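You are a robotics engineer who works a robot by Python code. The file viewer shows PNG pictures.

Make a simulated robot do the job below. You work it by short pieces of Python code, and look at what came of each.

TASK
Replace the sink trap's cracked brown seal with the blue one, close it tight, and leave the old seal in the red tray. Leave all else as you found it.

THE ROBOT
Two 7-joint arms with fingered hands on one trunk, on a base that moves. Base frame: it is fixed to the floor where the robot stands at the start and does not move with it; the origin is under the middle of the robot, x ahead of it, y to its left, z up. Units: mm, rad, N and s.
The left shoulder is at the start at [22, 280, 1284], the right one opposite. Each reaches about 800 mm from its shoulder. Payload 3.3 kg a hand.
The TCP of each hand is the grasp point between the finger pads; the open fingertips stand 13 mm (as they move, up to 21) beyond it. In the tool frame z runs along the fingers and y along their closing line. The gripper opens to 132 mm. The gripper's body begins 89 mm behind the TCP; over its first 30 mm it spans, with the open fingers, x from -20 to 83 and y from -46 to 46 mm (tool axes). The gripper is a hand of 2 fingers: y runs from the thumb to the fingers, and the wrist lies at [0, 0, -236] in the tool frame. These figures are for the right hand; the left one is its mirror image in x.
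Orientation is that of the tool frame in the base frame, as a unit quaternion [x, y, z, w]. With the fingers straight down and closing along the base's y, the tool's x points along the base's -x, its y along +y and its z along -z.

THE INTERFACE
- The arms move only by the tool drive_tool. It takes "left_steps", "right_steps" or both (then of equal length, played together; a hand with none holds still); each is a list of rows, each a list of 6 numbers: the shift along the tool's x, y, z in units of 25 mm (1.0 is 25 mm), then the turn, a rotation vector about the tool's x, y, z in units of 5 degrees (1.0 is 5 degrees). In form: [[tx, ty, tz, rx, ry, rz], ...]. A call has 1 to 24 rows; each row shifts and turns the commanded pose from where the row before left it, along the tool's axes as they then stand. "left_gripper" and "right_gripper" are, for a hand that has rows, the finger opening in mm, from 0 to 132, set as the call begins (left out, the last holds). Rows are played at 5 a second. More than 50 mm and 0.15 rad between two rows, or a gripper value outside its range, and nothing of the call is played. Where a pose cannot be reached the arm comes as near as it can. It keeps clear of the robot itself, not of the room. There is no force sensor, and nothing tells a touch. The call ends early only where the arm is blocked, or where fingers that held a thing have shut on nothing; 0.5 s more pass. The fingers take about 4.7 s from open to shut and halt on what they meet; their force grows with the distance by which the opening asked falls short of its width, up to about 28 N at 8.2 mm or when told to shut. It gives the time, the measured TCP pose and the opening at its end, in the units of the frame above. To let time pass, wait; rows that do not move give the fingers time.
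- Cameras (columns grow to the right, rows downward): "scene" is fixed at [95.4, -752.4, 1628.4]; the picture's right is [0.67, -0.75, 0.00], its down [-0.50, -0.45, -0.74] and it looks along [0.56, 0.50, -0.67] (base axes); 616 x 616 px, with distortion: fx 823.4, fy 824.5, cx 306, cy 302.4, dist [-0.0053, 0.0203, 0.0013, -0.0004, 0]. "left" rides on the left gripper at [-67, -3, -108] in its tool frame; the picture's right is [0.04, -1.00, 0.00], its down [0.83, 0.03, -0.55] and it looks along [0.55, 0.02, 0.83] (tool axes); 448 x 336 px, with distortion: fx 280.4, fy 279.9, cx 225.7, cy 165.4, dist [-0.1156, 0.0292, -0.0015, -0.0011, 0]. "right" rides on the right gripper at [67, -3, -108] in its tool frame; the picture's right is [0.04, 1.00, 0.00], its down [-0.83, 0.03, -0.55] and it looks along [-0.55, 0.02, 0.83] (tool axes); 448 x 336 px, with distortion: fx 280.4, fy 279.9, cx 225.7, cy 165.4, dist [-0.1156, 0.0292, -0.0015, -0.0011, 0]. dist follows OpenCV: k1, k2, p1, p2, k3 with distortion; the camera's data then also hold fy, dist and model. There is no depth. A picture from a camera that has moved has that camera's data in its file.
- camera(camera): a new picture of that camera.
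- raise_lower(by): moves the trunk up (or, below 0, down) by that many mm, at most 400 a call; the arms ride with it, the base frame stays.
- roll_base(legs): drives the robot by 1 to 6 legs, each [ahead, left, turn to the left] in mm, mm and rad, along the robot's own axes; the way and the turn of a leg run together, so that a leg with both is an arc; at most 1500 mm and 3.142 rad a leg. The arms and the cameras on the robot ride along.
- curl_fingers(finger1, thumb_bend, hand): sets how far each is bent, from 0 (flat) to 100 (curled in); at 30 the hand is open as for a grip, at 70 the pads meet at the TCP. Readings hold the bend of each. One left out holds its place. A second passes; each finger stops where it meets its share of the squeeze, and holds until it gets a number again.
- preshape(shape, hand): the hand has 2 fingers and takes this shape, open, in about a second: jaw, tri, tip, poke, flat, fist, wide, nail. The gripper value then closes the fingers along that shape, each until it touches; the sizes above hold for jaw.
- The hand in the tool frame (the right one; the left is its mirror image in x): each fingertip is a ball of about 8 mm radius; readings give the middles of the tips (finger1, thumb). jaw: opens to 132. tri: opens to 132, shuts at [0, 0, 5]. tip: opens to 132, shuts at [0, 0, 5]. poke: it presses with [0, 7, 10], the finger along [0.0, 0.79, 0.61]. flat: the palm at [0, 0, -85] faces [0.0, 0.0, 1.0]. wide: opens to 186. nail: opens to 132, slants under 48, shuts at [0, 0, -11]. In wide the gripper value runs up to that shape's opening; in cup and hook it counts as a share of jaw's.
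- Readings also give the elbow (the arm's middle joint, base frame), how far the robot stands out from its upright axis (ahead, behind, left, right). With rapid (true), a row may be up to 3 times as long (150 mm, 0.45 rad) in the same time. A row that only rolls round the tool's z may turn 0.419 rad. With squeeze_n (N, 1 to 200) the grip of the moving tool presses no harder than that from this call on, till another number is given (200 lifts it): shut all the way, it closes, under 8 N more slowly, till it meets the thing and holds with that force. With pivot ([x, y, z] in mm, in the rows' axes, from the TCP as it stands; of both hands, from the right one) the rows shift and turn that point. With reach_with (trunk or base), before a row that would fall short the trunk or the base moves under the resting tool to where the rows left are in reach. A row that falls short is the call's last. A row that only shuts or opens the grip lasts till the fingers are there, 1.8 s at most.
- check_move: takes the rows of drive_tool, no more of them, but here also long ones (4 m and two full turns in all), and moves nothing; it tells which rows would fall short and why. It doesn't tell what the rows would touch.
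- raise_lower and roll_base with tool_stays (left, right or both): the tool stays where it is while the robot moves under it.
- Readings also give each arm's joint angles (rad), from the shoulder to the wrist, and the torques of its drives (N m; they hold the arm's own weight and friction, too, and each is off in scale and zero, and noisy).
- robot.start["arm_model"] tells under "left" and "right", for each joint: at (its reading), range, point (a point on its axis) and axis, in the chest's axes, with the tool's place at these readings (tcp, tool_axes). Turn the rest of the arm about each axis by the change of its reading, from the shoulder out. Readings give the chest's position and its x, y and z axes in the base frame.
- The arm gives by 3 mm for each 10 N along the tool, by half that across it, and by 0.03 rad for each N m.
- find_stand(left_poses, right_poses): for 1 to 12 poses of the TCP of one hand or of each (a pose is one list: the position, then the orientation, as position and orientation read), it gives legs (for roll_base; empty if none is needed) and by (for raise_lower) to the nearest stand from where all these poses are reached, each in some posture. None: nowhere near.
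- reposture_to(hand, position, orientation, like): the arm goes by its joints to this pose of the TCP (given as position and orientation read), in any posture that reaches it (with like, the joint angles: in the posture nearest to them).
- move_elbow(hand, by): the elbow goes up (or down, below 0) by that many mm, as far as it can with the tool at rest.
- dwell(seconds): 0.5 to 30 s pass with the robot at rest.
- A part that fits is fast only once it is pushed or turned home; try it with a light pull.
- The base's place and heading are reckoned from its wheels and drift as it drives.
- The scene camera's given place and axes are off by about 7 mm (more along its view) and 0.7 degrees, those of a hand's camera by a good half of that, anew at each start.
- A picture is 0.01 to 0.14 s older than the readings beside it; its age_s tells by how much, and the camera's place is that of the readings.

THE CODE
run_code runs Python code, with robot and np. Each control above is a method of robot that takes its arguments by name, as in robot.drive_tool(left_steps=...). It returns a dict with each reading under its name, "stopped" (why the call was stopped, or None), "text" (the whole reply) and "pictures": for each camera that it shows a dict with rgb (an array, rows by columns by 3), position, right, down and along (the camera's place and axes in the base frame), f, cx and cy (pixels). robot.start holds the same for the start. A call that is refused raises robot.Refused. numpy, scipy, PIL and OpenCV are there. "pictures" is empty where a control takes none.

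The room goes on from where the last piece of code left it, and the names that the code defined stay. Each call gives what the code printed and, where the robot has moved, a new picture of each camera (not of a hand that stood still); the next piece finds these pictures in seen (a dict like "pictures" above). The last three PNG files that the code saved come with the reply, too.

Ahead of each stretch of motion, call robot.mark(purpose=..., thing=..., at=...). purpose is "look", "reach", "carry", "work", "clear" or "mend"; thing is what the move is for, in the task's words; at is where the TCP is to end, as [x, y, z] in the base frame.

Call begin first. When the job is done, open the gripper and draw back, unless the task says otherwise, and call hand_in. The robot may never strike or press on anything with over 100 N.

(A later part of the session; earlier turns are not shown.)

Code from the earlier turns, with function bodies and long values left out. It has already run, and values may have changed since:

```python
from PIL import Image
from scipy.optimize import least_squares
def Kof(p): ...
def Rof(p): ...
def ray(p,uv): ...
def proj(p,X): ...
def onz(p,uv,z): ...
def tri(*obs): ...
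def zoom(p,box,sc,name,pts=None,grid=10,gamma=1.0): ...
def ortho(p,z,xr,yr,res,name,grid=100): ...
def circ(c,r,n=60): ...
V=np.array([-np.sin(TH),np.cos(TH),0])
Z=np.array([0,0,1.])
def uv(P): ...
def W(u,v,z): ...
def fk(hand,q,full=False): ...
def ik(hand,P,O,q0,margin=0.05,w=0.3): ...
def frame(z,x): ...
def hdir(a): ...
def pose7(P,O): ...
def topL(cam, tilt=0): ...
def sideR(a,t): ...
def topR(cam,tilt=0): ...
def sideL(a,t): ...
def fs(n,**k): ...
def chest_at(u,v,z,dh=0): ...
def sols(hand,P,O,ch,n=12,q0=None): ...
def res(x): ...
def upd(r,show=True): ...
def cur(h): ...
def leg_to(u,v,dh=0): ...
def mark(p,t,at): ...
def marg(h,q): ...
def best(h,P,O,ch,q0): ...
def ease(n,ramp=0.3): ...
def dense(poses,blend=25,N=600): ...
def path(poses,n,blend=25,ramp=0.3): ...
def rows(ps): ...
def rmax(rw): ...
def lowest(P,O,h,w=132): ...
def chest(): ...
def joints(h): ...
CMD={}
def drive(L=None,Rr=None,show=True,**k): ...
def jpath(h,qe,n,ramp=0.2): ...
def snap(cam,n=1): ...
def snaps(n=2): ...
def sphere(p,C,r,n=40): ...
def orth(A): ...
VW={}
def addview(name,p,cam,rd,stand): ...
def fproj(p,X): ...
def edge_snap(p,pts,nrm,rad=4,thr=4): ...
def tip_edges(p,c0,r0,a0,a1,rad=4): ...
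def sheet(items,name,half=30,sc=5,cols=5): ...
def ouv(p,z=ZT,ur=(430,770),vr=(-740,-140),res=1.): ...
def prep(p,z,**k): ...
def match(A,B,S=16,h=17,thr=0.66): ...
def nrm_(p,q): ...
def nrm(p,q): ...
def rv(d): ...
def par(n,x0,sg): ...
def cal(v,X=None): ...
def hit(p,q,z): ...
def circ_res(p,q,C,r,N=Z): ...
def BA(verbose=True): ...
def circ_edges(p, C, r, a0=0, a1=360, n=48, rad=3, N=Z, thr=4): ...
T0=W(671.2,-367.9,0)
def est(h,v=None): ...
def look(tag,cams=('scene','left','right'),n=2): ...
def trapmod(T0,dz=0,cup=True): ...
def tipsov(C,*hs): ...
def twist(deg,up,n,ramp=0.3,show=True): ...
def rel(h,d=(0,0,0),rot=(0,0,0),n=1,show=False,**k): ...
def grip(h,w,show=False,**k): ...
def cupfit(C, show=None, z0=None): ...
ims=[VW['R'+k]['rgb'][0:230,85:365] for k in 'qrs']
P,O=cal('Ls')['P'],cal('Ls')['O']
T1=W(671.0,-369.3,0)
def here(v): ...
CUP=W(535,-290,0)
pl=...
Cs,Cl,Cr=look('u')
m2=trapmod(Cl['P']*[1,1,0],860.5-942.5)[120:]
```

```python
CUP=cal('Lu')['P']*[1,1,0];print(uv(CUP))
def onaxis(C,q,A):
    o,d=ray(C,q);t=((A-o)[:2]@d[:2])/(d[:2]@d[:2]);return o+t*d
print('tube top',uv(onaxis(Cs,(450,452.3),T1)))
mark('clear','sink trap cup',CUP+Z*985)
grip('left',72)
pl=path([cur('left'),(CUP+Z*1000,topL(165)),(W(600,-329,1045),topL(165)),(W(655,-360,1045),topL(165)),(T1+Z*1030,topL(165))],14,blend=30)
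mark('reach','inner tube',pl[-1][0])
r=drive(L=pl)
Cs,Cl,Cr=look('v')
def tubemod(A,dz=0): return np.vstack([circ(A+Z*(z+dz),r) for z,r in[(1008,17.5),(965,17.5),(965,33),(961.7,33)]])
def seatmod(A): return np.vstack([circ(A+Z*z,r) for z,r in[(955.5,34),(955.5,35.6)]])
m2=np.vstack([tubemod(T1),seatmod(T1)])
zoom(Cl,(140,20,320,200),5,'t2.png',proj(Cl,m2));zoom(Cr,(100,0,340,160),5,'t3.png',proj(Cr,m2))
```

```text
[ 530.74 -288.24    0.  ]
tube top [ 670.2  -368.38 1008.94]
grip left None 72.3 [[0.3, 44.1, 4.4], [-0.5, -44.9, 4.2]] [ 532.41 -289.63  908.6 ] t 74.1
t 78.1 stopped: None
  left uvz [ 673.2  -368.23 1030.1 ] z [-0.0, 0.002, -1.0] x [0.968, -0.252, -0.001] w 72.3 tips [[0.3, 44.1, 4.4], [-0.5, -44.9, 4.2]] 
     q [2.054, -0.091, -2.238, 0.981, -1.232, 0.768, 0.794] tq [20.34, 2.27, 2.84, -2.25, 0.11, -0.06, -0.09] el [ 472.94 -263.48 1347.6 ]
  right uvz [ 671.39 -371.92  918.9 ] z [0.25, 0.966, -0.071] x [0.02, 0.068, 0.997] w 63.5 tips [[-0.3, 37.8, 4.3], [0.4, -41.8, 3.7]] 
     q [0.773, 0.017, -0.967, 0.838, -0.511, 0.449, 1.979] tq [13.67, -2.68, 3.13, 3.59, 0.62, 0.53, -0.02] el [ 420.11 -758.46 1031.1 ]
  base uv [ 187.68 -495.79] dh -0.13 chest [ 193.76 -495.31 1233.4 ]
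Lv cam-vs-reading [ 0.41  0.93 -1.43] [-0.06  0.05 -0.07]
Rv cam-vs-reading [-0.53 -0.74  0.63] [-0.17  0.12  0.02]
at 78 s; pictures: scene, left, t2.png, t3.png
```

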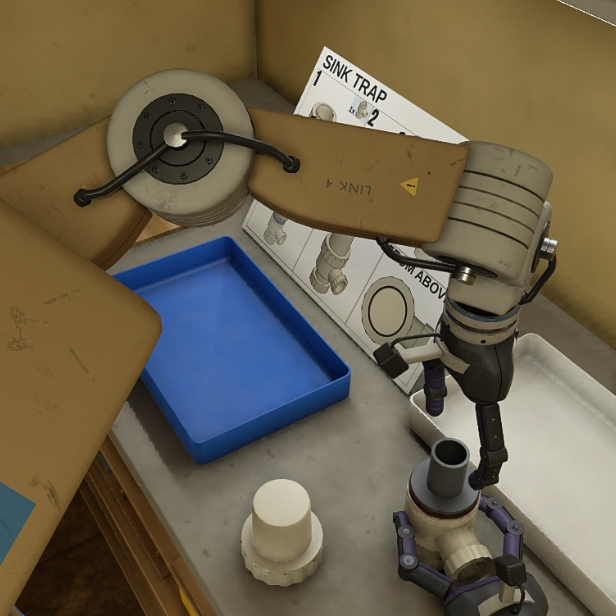

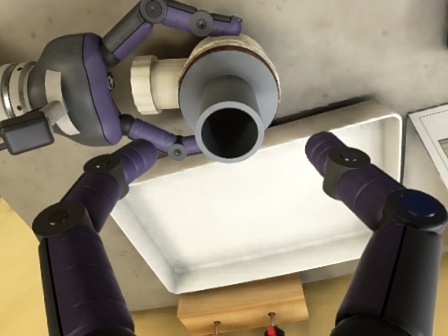

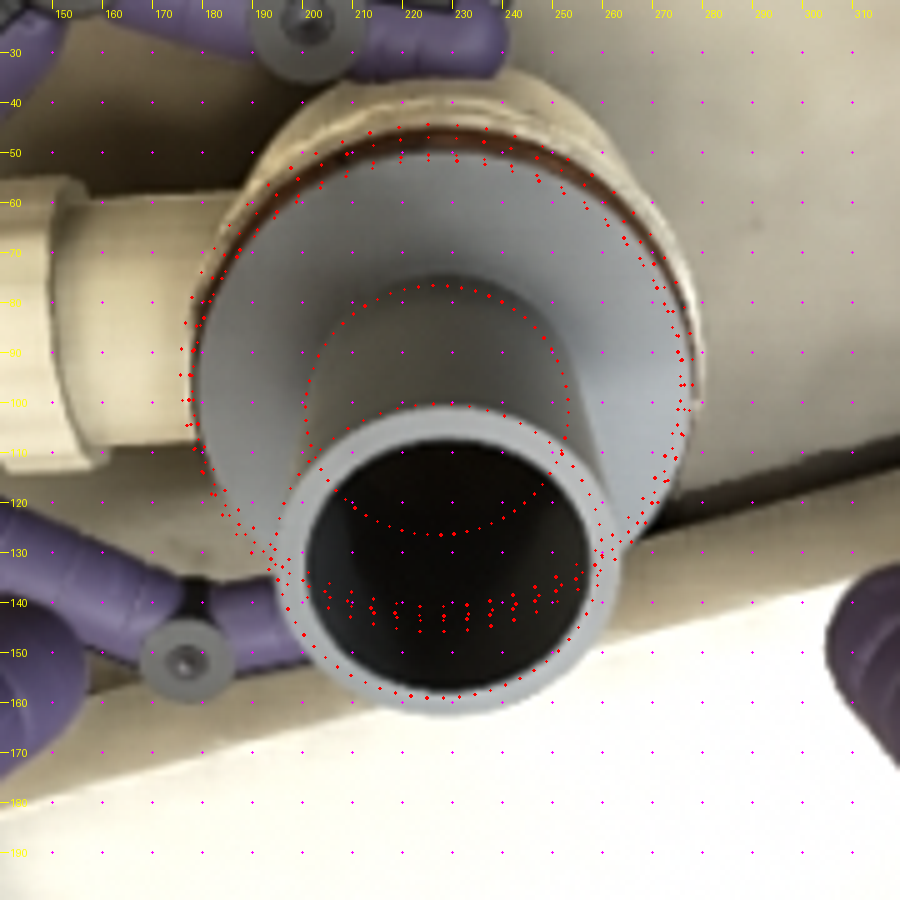

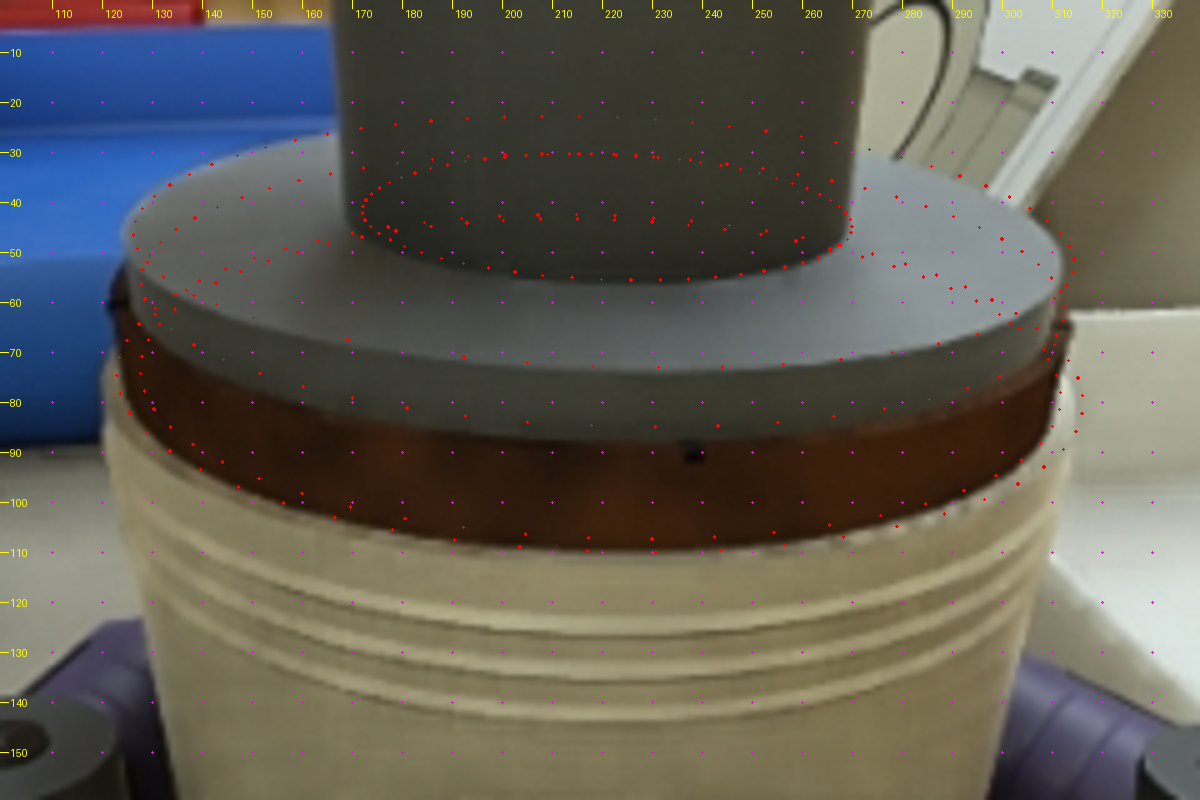

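```python
def fitc(obs,C0,r0,fixr=False,fixz=False,N=Z,rads=(3,2),thr=4):
    x=np.r_[C0,r0].astype(float)
    for rad in rads:
        es=[circ_edges(C,x[:3],x[3],a0,a1,60,rad,N,thr) for C,a0,a1 in obs]
        f=lambda y:np.concatenate([circ_res(o[0],e,y[:3],y[3],N) for o,e in zip(obs,es) if len(e)]+[[1e3*fixr*(y[3]-r0),1e3*fixz*(y[2]-C0[2])]])
        rr=least_squares(f,x,loss='soft_l1',f_scale=.3);x=rr.x
    print('fit',uv(x[:3]),'r',round(x[3],2),'rms',round(float(np.median(np.abs(rr.fun))*1.48),2),[len(e) for e in es]);return x[:3],x[3],es
ct,rt_,_=fitc([(Cl,0,360),(Cs,0,360)],W(671,-369,1009),15)
cf,rf,_=fitc([(Cl,-120,120),(Cr,-125,125)],W(670.3,-369,965),33)
print('in tool',Cl['O'].T@(ct-Cl['P']),Cl['O'].T@(cf-Cl['P']))
A=(ct+cf)/2*[1,1,0]
pl=path([here('Lv'),(A+Z*992,topL(165))],6)
mark('reach','inner tube',pl[-1][0])
r=drive(L=pl,left_gripper=48)
Cs,Cl,Cr=look('w')
ct,rt_,_=fitc([(Cl,0,360),(Cs,0,360)],ct,15);cf,rf,_=fitc([(Cl,-70,70),(Cr,-125,125)],cf,33)
print('in tool',Cl['O'].T@(ct-Cl['P']),Cl['O'].T@(cf-Cl['P']))
```

```text
fit [ 672.01 -368.57 1009.24] r 15.16 rms 0.34 [60, 53]
fit [ 670.4  -368.38  964.61] r 33.23 rms 0.24 [57, 60]
in tool [-1.28  0.19 21.57] [-2.88  0.47 66.2 ]
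t 79.7 stopped: None
  left uvz [ 668.23 -368.2   992.4 ] z [-0.002, 0.002, -1.0] x [0.966, -0.26, -0.002] w 46.6 tips [[0.1, 30.8, 5.2], [-0.5, -32.3, 5.2]] 
     q [1.976, -0.054, -2.197, 1.042, -1.194, 0.651, 0.836] tq [20.05, 2.16, 3.39, -2.07, 0.17, -0.07, -0.01] el [ 482.52 -256.29 1325.9 ]
  right uvz [ 671.39 -371.92  918.9 ] z [0.253, 0.965, -0.07] x [0.019, 0.067, 0.998] w 63.5 tips [[-0.3, 37.8, 4.3], [0.4, -41.8, 3.7]] 
     q [0.773, 0.019, -0.965, 0.838, -0.51, 0.449, 1.979] tq [13.78, -2.73, 3.09, 3.47, 0.66, 0.5, -0.03] el [ 420.11 -758.46 1031.1 ]
  base uv [ 187.68 -495.79] dh -0.13 chest [ 193.74 -495.22 1233.4 ]
Lw cam-vs-reading [1.06 0.26 0.08] [-0.03 -0.02 -0.01]
Rw cam-vs-reading [-0.54 -0.8   0.57] [0.   0.04 0.05]
fit [ 669.46 -369.49 1011.4 ] r 14.89 rms 0.2 [60, 60]
fit [ 670.45 -368.11  964.51] r 33.34 rms 0.32 [32, 58]
in tool [  0.94   0.77 -19.05] [ 1.66 -0.76 27.85]
at 80 s; pictures: scene, left
```

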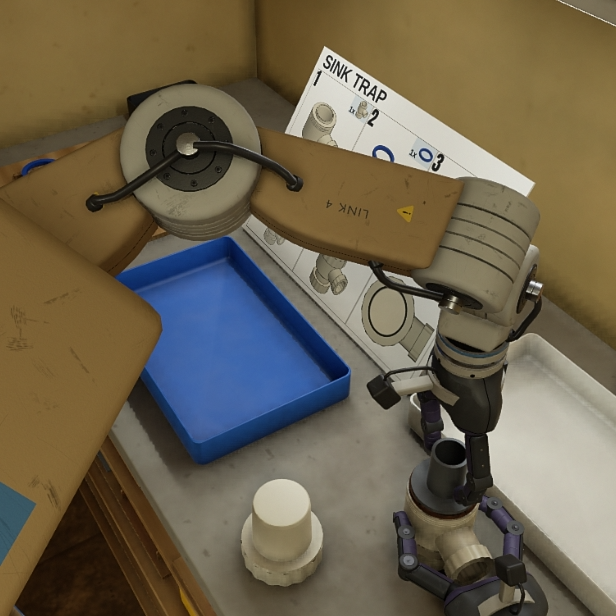

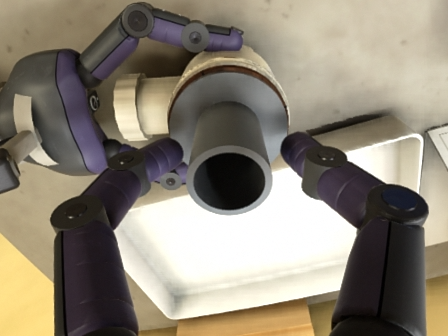

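```python
mark('reach','inner tube',A+Z*992)
rel('left',(1.1,0.3,0),left_gripper=0,squeeze_n=20);grip('left',0)
Cs,Cl,Cr=look('x')
ct,rt_,_=fitc([(Cl,0,360)],ct,15,fixr=True);cf,rf,_=fitc([(Cl,-60,60),(Cr,-125,125)],cf,33)
print('in tool',Cl['O'].T@(ct-Cl['P']),Cl['O'].T@(cf-Cl['P']))
mark('carry','inner tube',A+Z*1022)
rel('left',(0,0,-28),n=5,show=True)
Cs,Cl,Cr=look('y')
zoom(Cr,(100,0,340,160),5,'t3.png');zoom(Cs,(380,400,520,560),6,'t.png')
```

```text
grip left None 31.2 [[0.6, 23.1, 4.9], [-0.4, -21.2, 4.0]] [ 671.03 -368.6   992.6 ] t 81.0
Lx cam-vs-reading [-0.97  0.77 -0.01] [-0.05 -0.02 -0.03]
Rx cam-vs-reading [-0.54 -0.72  0.63] [-0.17  0.11  0.02]
fit [ 670.51 -369.9  1012.07] r 15.0 rms 0.11 [60]
fit [ 669.59 -369.09  965.45] r 33.18 rms 0.45 [51, 60]
in tool [  0.27   0.99 -19.47] [-0.71  0.49 27.16]
t 82.4 stopped: None
  left uvz [ 670.07 -369.68 1021.3 ] z [-0.002, 0.002, -1.0] x [0.966, -0.26, -0.002] w 32.5 tips [[0.6, 23.1, 4.9], [-0.5, -22.3, 4.7]] 
     q [2.033, -0.08, -2.215, 1.0, -1.232, 0.731, 0.796] tq [20.48, 1.44, 2.86, -2.72, 0.0, 0.04, -0.1] el [ 475.93 -263.83 1339.5 ]
  right uvz [ 671.41 -372.02  918.9 ] z [0.25, 0.966, -0.07] x [0.019, 0.067, 0.998] w 63.5 tips [[-0.3, 37.8, 4.3], [0.4, -41.8, 3.7]] 
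     q [0.773, 0.017, -0.965, 0.838, -0.511, 0.449, 1.979] tq [13.42, -2.27, 3.23, 4.19, 0.59, 0.46, -0.01] el [ 420.11 -758.46 1031.1 ]
  base uv [ 187.68 -495.79] dh -0.13 chest [ 193.76 -495.31 1233.4 ]
Ly cam-vs-reading [ 0.88  0.76 -0.46] [-0.07  0.02  0.02]
Ry cam-vs-reading [-0.53 -0.78  0.71] [-0.12  0.04  0.05]
at 82 s; pictures: scene, left, t3.png, t.png
```

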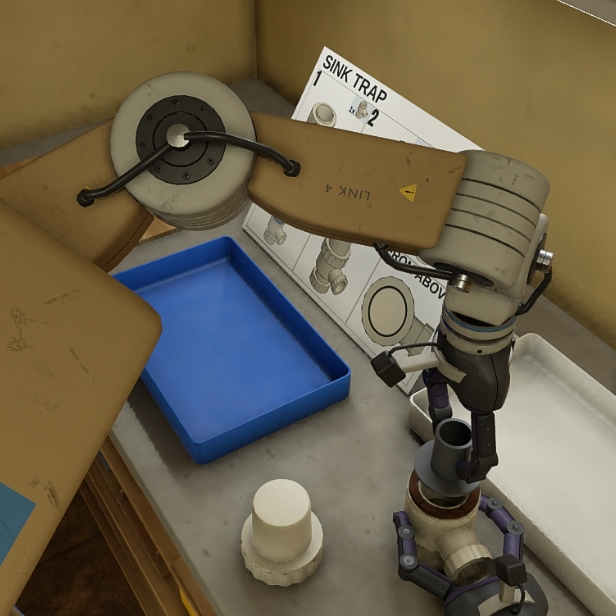

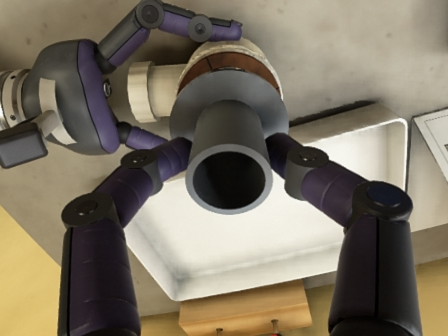

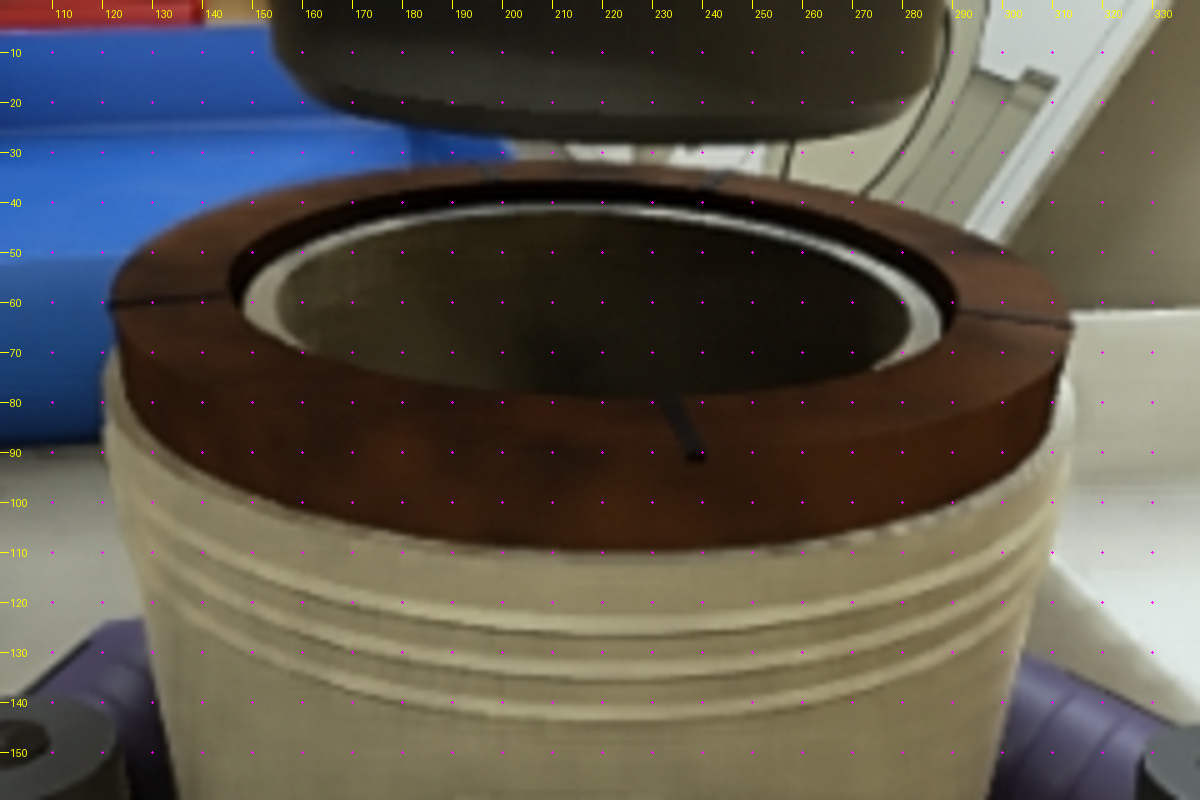

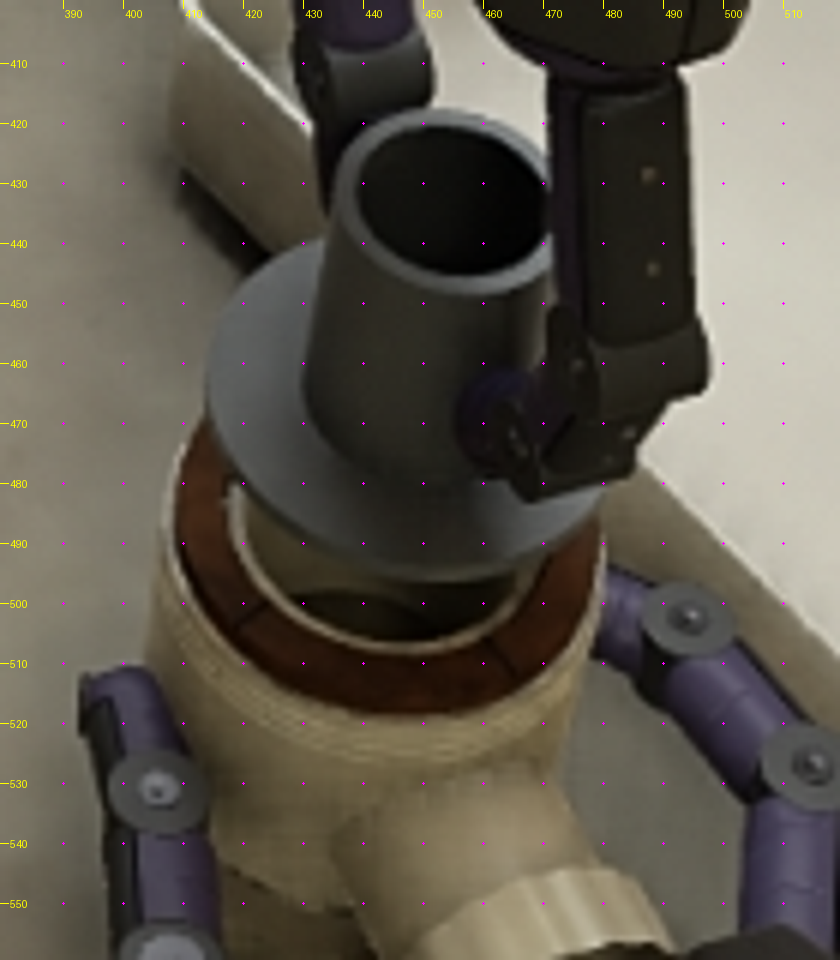

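```python
A=W(670.2,-368.7,0)
so,ro,e1=fitc([(Cr,95,265)],A+Z*961,34.3,fixz=True)
si,ri,e2=fitc([(Cr,0,360)],A+Z*961,26.5,fixz=True,rads=(2,1.5),thr=2)
li,rli,e3=fitc([(Cr,75,285)],A+Z*958.5,23.3,fixz=True,rads=(2,1.5))
sb,rsb,e4=fitc([(Cr,-70,70)],A+Z*955,34.3,fixz=True)
for z_ in(975,976,977,978,979): print(z_,proj(Cr,A+Z*z_-21*hdir(75.5)))
zoom(Cr,(100,0,340,160),5,'t3.png',np.vstack(e1+e2+e3+e4+[proj(Cr,circ(A+Z*977,21))]))
print(uv(Cl['P']))
```

```text
fit [ 670.11 -369.78  961.  ] r 34.15 rms 0.15 [60]
fit [ 670.03 -369.89  961.  ] r 26.32 rms 0.1 [59]
fit [ 670.4  -368.26  958.5 ] r 23.59 rms 0.11 [60]
fit [ 670.08 -369.79  955.  ] r 34.22 rms 0.08 [60]
975 [[217.92  23.  ]]
976 [[218.    19.24]]
977 [[218.08  15.43]]
978 [[218.16  11.58]]
979 [[218.24   7.68]]
[ 670.4  -370.16 1021.53]
at 82 s; pictures: t3.png
```

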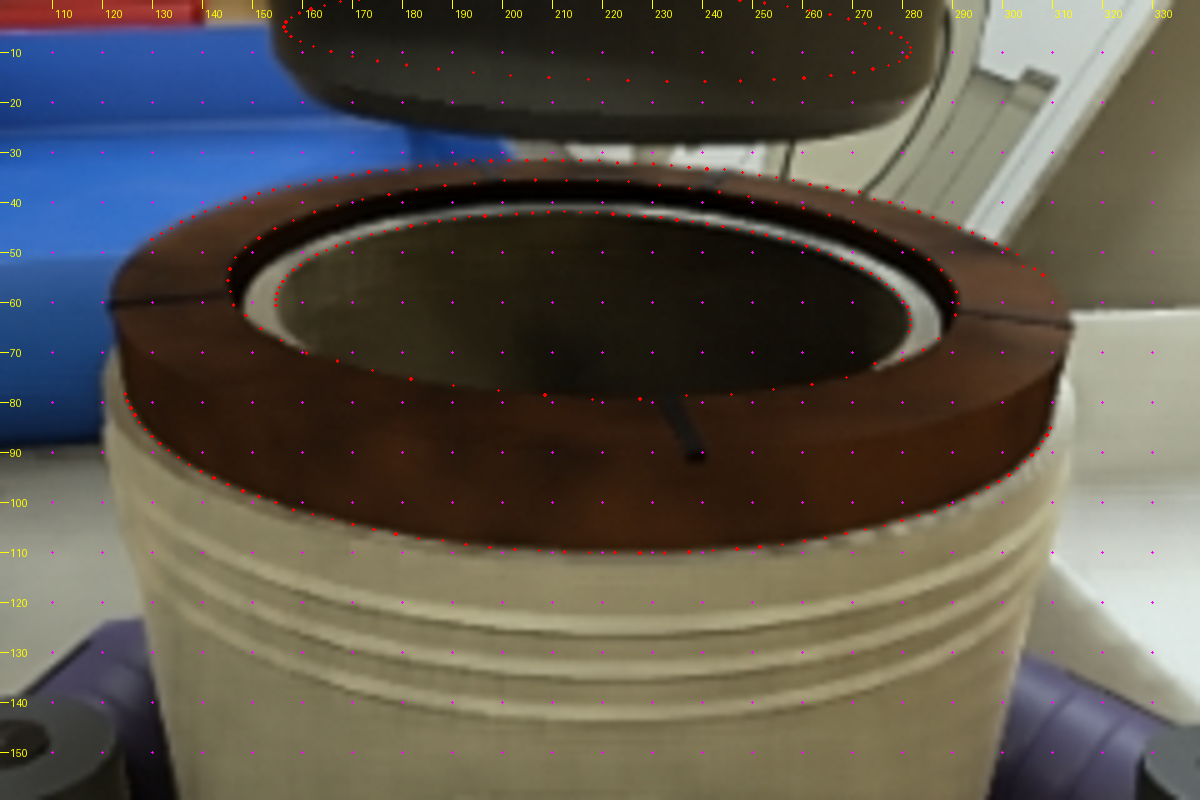

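```python
TUBE=W(632,-250,0)
pl=path([here('Ly'),(W(650,-305,1025),topL(165)),(TUBE+Z*990,topL(165)),(TUBE+Z*908.3,topL(165))],14,blend=30,ramp=0.35)
mark('carry','inner tube',pl[-1][0])
r=drive(L=pl)
Cs,Cl,Cr=look('z')
def tubemod(A,zb): return np.vstack([circ(A+Z*(z+zb),r) for z,r in[(66,18),(20,18),(20,33.2),(16,33.2),(0,20.5)]])
m2=tubemod(Cl['P']*[1,1,0],860.5)
zoom(Cl,(140,40,320,230),5,'t2.png',proj(Cl,m2));zoom(Cs,(290,360,420,490),7,'t.png',proj(Cs,m2))
```

```text
t 86.2 stopped: None
  left uvz [ 633.05 -249.35  907.6 ] z [0.004, -0.004, -1.0] x [0.965, -0.262, 0.005] w 32.5 tips [[0.6, 23.1, 4.9], [-0.5, -22.3, 4.7]] 
     q [1.862, 0.393, -2.175, 1.497, -1.084, 0.283, 0.836] tq [19.23, -0.62, 4.75, -1.37, -0.01, 0.02, -0.02] el [ 482.01 -123.81 1292.5 ]
  right uvz [ 671.31 -371.63  918.8 ] z [0.253, 0.965, -0.07] x [0.019, 0.067, 0.998] w 63.5 tips [[-0.4, 38.7, 4.7], [0.4, -41.8, 3.7]] 
     q [0.771, 0.019, -0.965, 0.84, -0.511, 0.447, 1.979] tq [13.64, -2.75, 2.99, 3.72, 0.57, 0.46, -0.02] el [ 420.11 -758.46 1031.1 ]
  base uv [ 187.68 -495.79] dh -0.13 chest [ 194.2 -495.4 1233.1]
Lz cam-vs-reading [-0.45  0.46 -0.6 ] [-0.12  0.04 -0.01]
Rz cam-vs-reading [-2.21 -0.77  0.67] [ 0.06 -0.05  0.08]
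at 86 s; pictures: scene, left, t2.png, t.png
```

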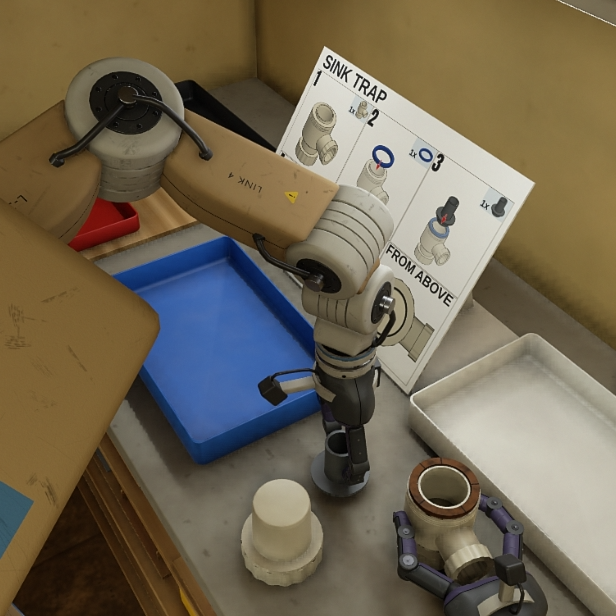

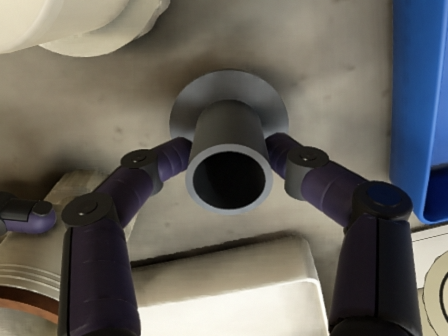

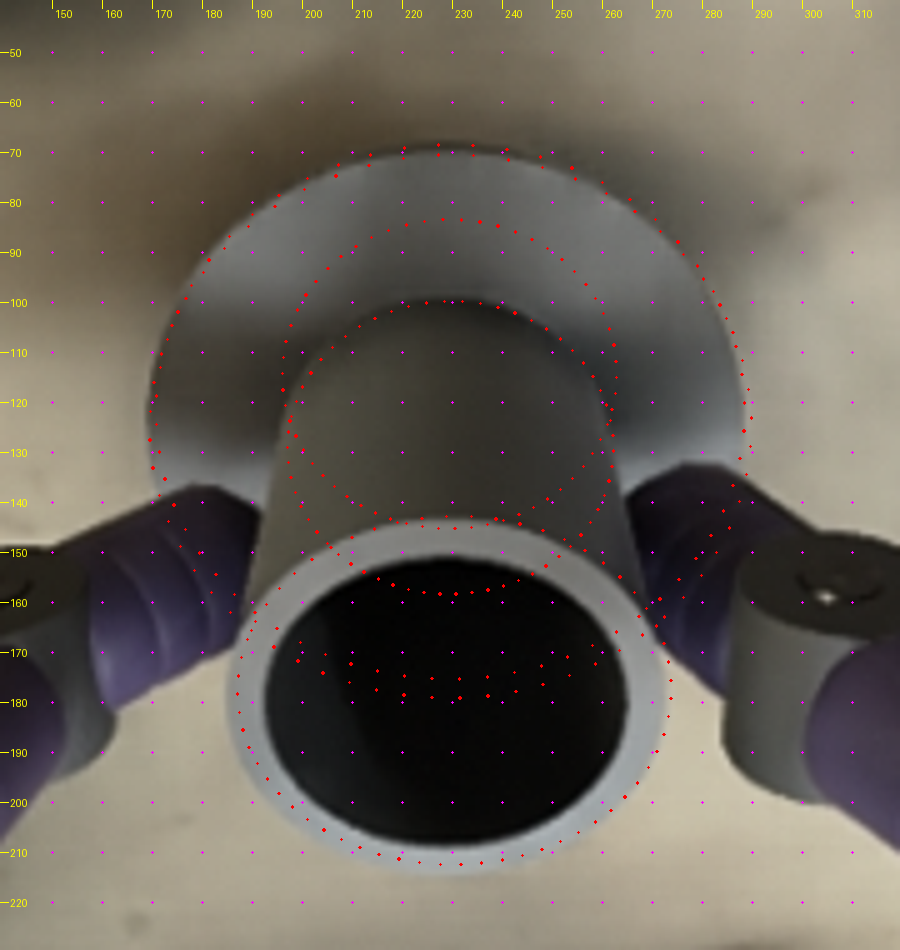

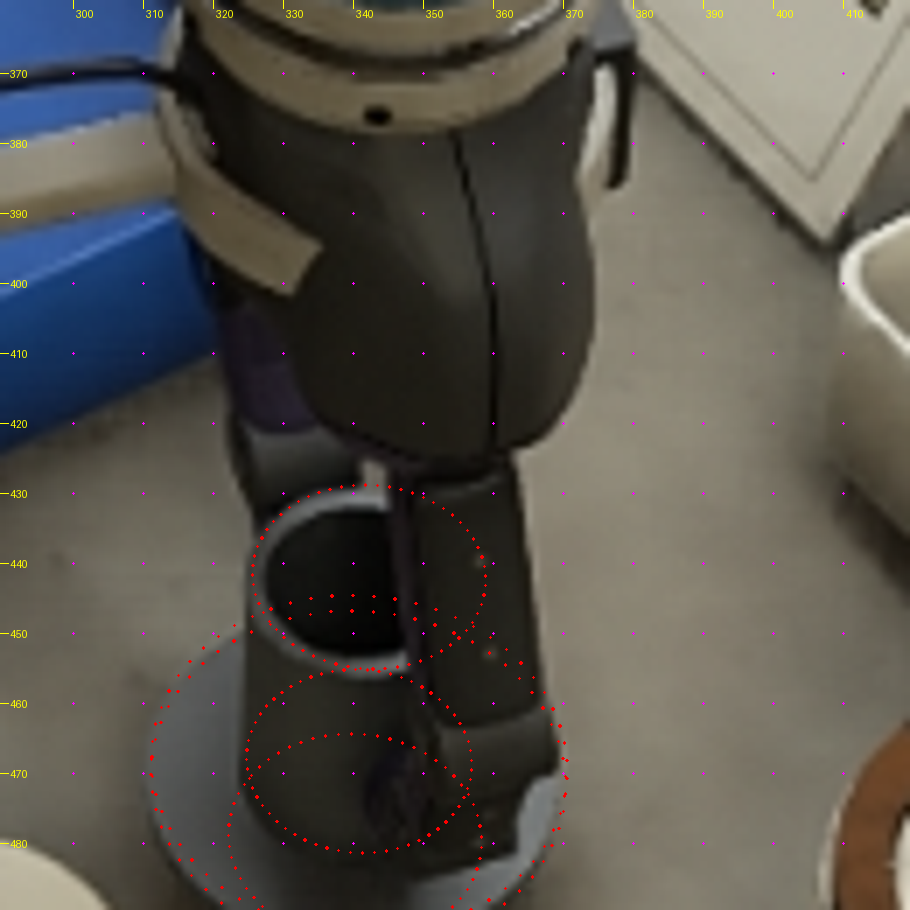

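```python
TUBE=cal('Lz')['P']*[1,1,0];A=W(670.1,-369.2,0)
mark('clear','inner tube',TUBE+Z*990)
grip('left',50)
pl=path([CMD['left'],(W(632,-250,990),topL(165)),(W(645,-290,1003),topL(165)),(A+Z*1000+V*8,topL(165)),(A+Z*982,topL(165))],13,blend=22)
mark('reach','cracked brown seal',pl[-1][0])
r=drive(L=pl,left_gripper=82)
Cs,Cl,Cr=look('A')
so,ro,e1=fitc([(Cl,70,290),(Cr,95,265),(Cs,90,270)],A+Z*961,34.2)
si,ri,e2=fitc([(Cl,-90,90),(Cr,-80,80),(Cs,-80,80)],so,26.3,rads=(2,1.5),thr=2)
print('in tool',Cl['O'].T@(so-Cl['P']),Cl['O'].T@(si-Cl['P']))
zoom(Cl,(140,40,320,230),5,'t2.png',np.vstack([proj(Cl,circ(so,ro)),proj(Cl,circ(si,ri)),tipsov(Cl,Cl)]));zoom(Cr,(60,0,380,160),4,'t3.png',np.vstack([proj(Cr,circ(so,ro)),tipsov(Cr,Cl)]))
```

```text
grip left None 50.3 [[0.0, 32.9, 5.4], [0.1, -34.0, 5.1]] [ 633.03 -249.25  907.7 ] t 87.2
t 90.8 stopped: None
  left uvz [ 671.37 -368.72  981.4 ] z [0.004, -0.004, -1.0] x [0.965, -0.262, 0.005] w 80.8 tips [[-0.4, 48.9, 4.5], [0.0, -49.0, 5.3]] 
     q [1.925, -0.037, -2.135, 1.023, -1.236, 0.578, 0.801] tq [20.85, 1.73, 3.65, -1.83, 0.09, -0.04, -0.03] el [ 487.88 -251.15 1315.9 ]
  right uvz [ 671.39 -371.92  918.9 ] z [0.253, 0.965, -0.07] x [0.019, 0.067, 0.998] w 63.5 tips [[-0.4, 38.7, 4.7], [0.4, -41.8, 3.7]] 
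     q [0.773, 0.019, -0.965, 0.838, -0.511, 0.449, 1.979] tq [13.35, -2.06, 3.27, 4.16, 0.59, 0.46, 0.01] el [ 420.11 -758.46 1031.1 ]
  base uv [ 187.68 -495.79] dh -0.13 chest [ 194.32 -495.48 1232.9 ]
LA cam-vs-reading [-1.65  0.15  1.34] [-0.12  0.01 -0.14]
RA cam-vs-reading [-2.27 -0.77  0.62] [ 0.09 -0.03  0.08]
fit [ 670.21 -369.1   959.88] r 34.31 rms 0.56 [58, 38, 54]
fit [ 670.29 -368.65  959.54] r 26.22 rms 0.63 [53, 45, 54]
in tool [-0.3   0.52 20.84] [-0.34  0.05 21.19]
at 91 s; pictures: scene, left, t2.png, t3.png
```

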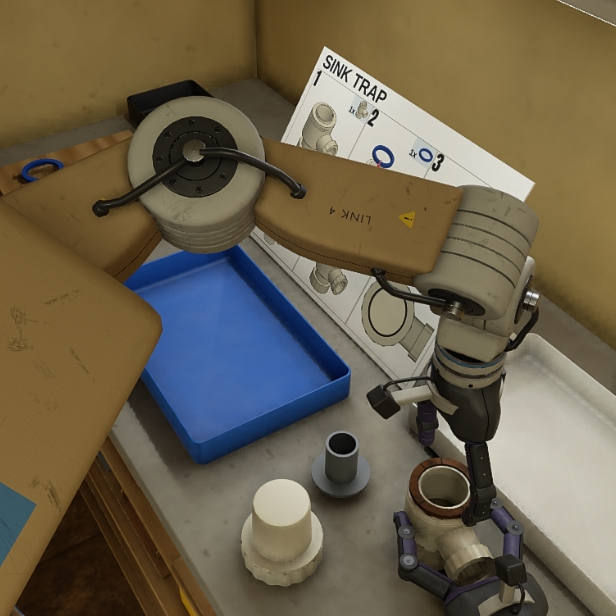

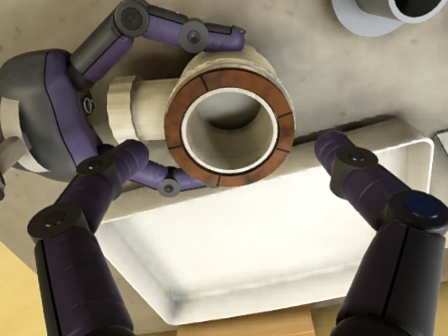

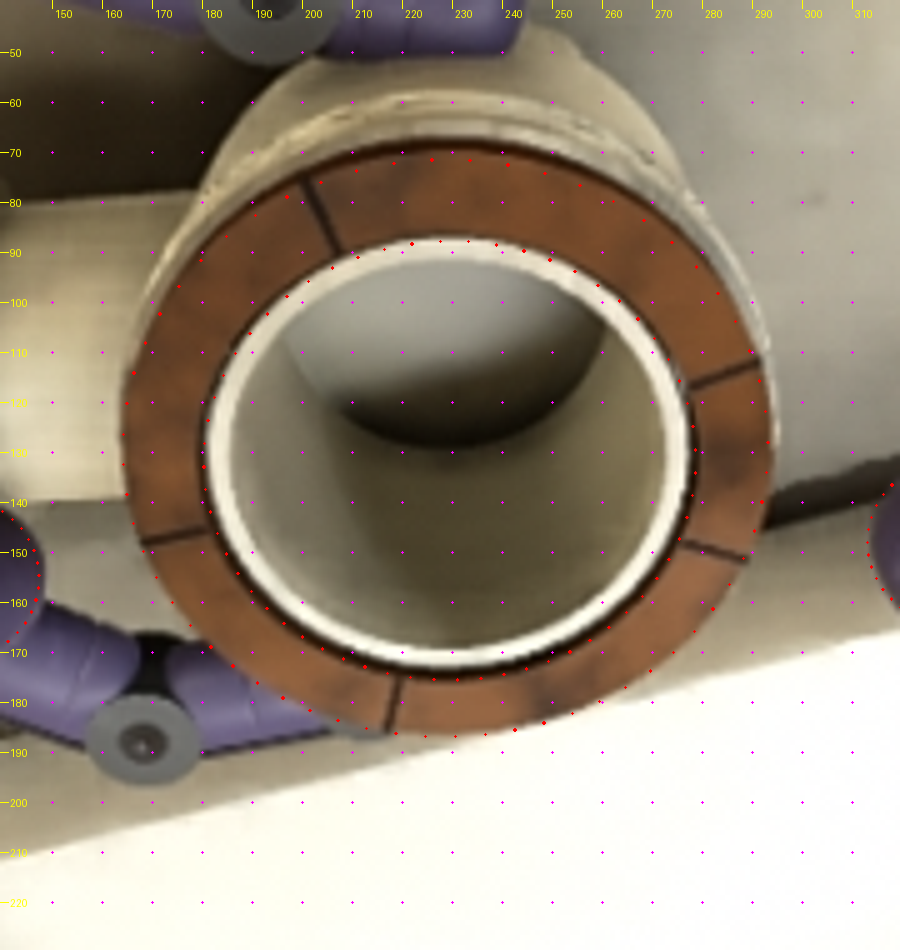

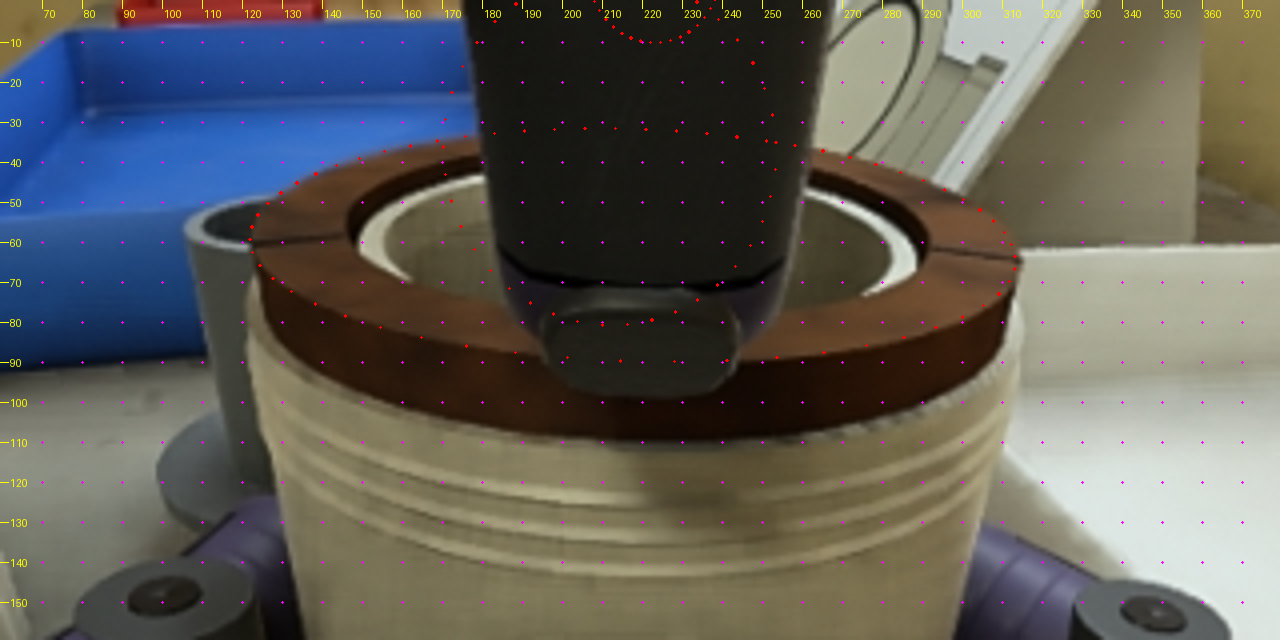

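```python
def sealfit(C,guess,r=34.2,arcs=((100,260),),inner=True,show=None):
    x=np.array(guess,float);Pt,Ot=C['P'],C['O']
    for rad in(4,2):
        c0=Pt+Ot@x;eo=np.vstack([circ_edges(C,c0,r,a0,a1,50,rad) for a0,a1 in arcs]);eb=circ_edges(C,c0-6*Z,r,-55,55,30,rad);ei=circ_edges(C,c0,26.3,-60,60,30,rad)
        rr=least_squares(lambda y:np.r_[circ_res(C,eo,Pt+Ot@y,r),circ_res(C,eb,Pt+Ot@y-6*Z,r),circ_res(C,ei,Pt+Ot@y,26.3)],x,loss='soft_l1',f_scale=.3);x=rr.x
    print('seal top in tool',x,'world',uv(Pt+Ot@x),'rms',np.median(np.abs(rr.fun)).round(2))
    if show: zoom(C,(130,40,330,230),5,show,np.vstack([eo,eb,ei]))
    return x
x=sealfit(Cl,(0,0.3,21),arcs=((75,285),))
mark('reach','cracked brown seal',A+Z*963)
rel('left',(-0.4,0.3,17.8),n=4)
Cs,Cl,Cr=look('B');x=sealfit(Cl,(0,0,3),arcs=((100,260),),show='t2.png')
zoom(Cs,(380,420,520,560),6,'t.png',tipsov(Cs,Cl))
```

```text
seal top in tool [-1.33  0.29 19.41] world [ 669.27 -368.61  961.31] rms 0.27
LB cam-vs-reading [ 1.49 -0.33  0.22] [ 0.02  0.04 -0.09]
RB cam-vs-reading [-2.27 -0.73  0.54] [-0.02  0.09  0.11]
seal top in tool [-0.02  1.15  3.58] world [ 669.83 -369.37  960.82] rms 0.23
at 92 s; pictures: scene, left, t2.png, t.png
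```

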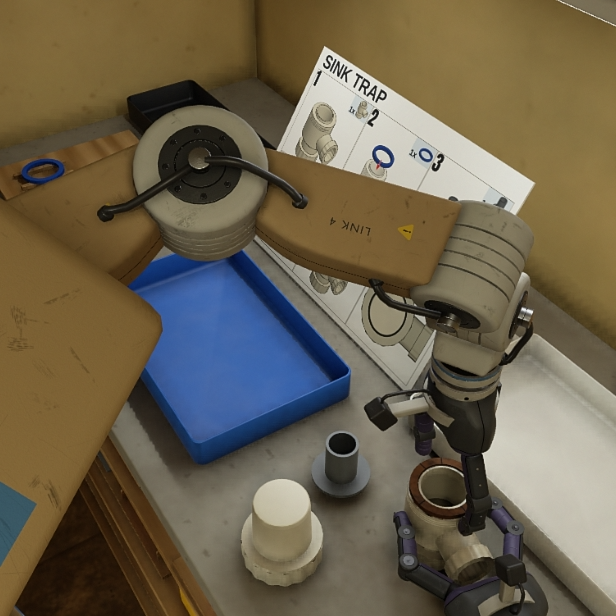

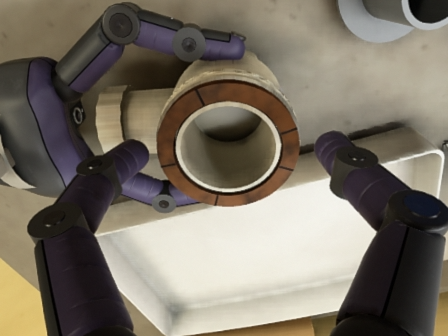

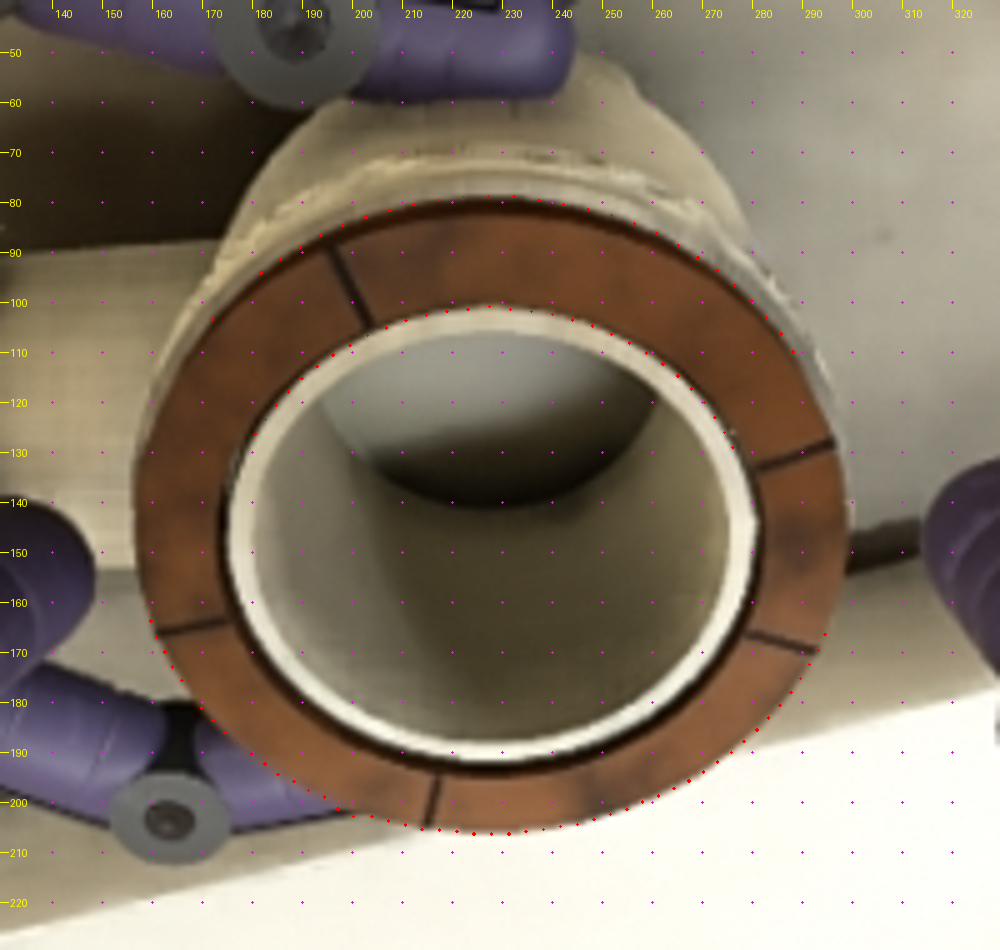

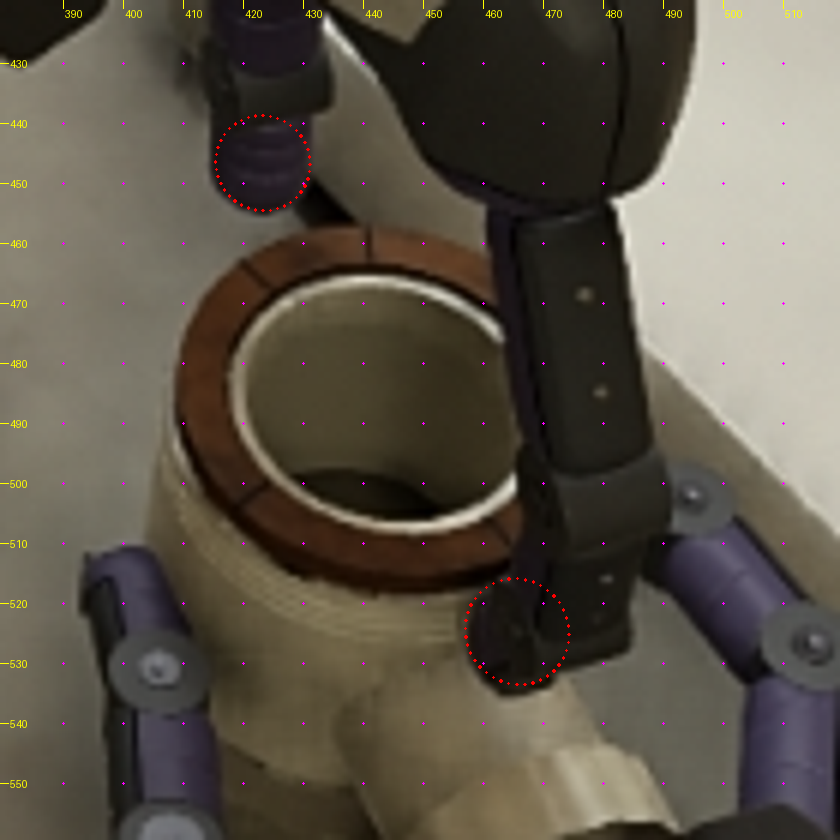

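```python
mark('reach','cracked brown seal',A+Z*963)
rel('left',(0,1.0,0.5),left_gripper=0,squeeze_n=8);grip('left',0)
Cs,Cl,Cr=look('C');x=sealfit(Cl,(0,0,3))
mark('carry','cracked brown seal',A+Z*990)
rel('left',(0,0,-26),n=7,show=True)
Cs,Cl,Cr=look('D');x=sealfit(Cl,x,show='t2.png')
zoom(Cr,(100,0,340,160),5,'t3.png')
```

```text
grip left None 65.2 [[0.0, 40.0, 4.7], [-0.2, -42.6, 4.8]] [ 670.45 -370.72  964.3 ] t 93.3
LC cam-vs-reading [-1.04  0.43  1.1 ] [-0.14  0.04 -0.05]
RC cam-vs-reading [-2.25 -0.76  0.63] [-0.02  0.09  0.11]
seal top in tool [-0.4  -0.72  2.65] world [ 669.7  -370.01  961.09] rms 0.28
t 95.0 stopped: None
  left uvz [ 669.8  -369.44  989.  ] z [0.004, -0.004, -1.0] x [0.966, -0.26, 0.005] w 63.5 tips [[-0.9, 38.9, 5.1], [-0.4, -40.5, 5.6]] 
     q [1.962, -0.04, -2.161, 1.049, -1.211, 0.614, 0.831] tq [20.42, 1.11, 3.29, -2.45, 0.02, 0.04, -0.09] el [ 481.3  -253.61 1323.6 ]
  right uvz [ 671.44 -372.11  918.8 ] z [0.251, 0.965, -0.072] x [0.019, 0.069, 0.997] w 63.5 tips [[-0.4, 38.7, 4.7], [0.4, -41.8, 3.7]] 
     q [0.773, 0.019, -0.965, 0.841, -0.511, 0.445, 1.981] tq [13.43, -2.6, 3.1, 3.86, 0.57, 0.52, -0.01] el [ 418.59 -757.42 1033.2 ]
  base uv [ 187.68 -495.79] dh -0.13 chest [ 194.35 -495.57 1232.5 ]
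LD cam-vs-reading [ 0.2   1.   -0.58] [0.   0.12 0.02]
RD cam-vs-reading [-1.25  0.06  0.35] [-0.15  0.16  0.04]
seal top in tool [-0.59 -0.87  2.22] world [ 669.43 -368.96  987.06] rms 0.12
at 95 s; pictures: scene, left, t2.png, t3.png
```

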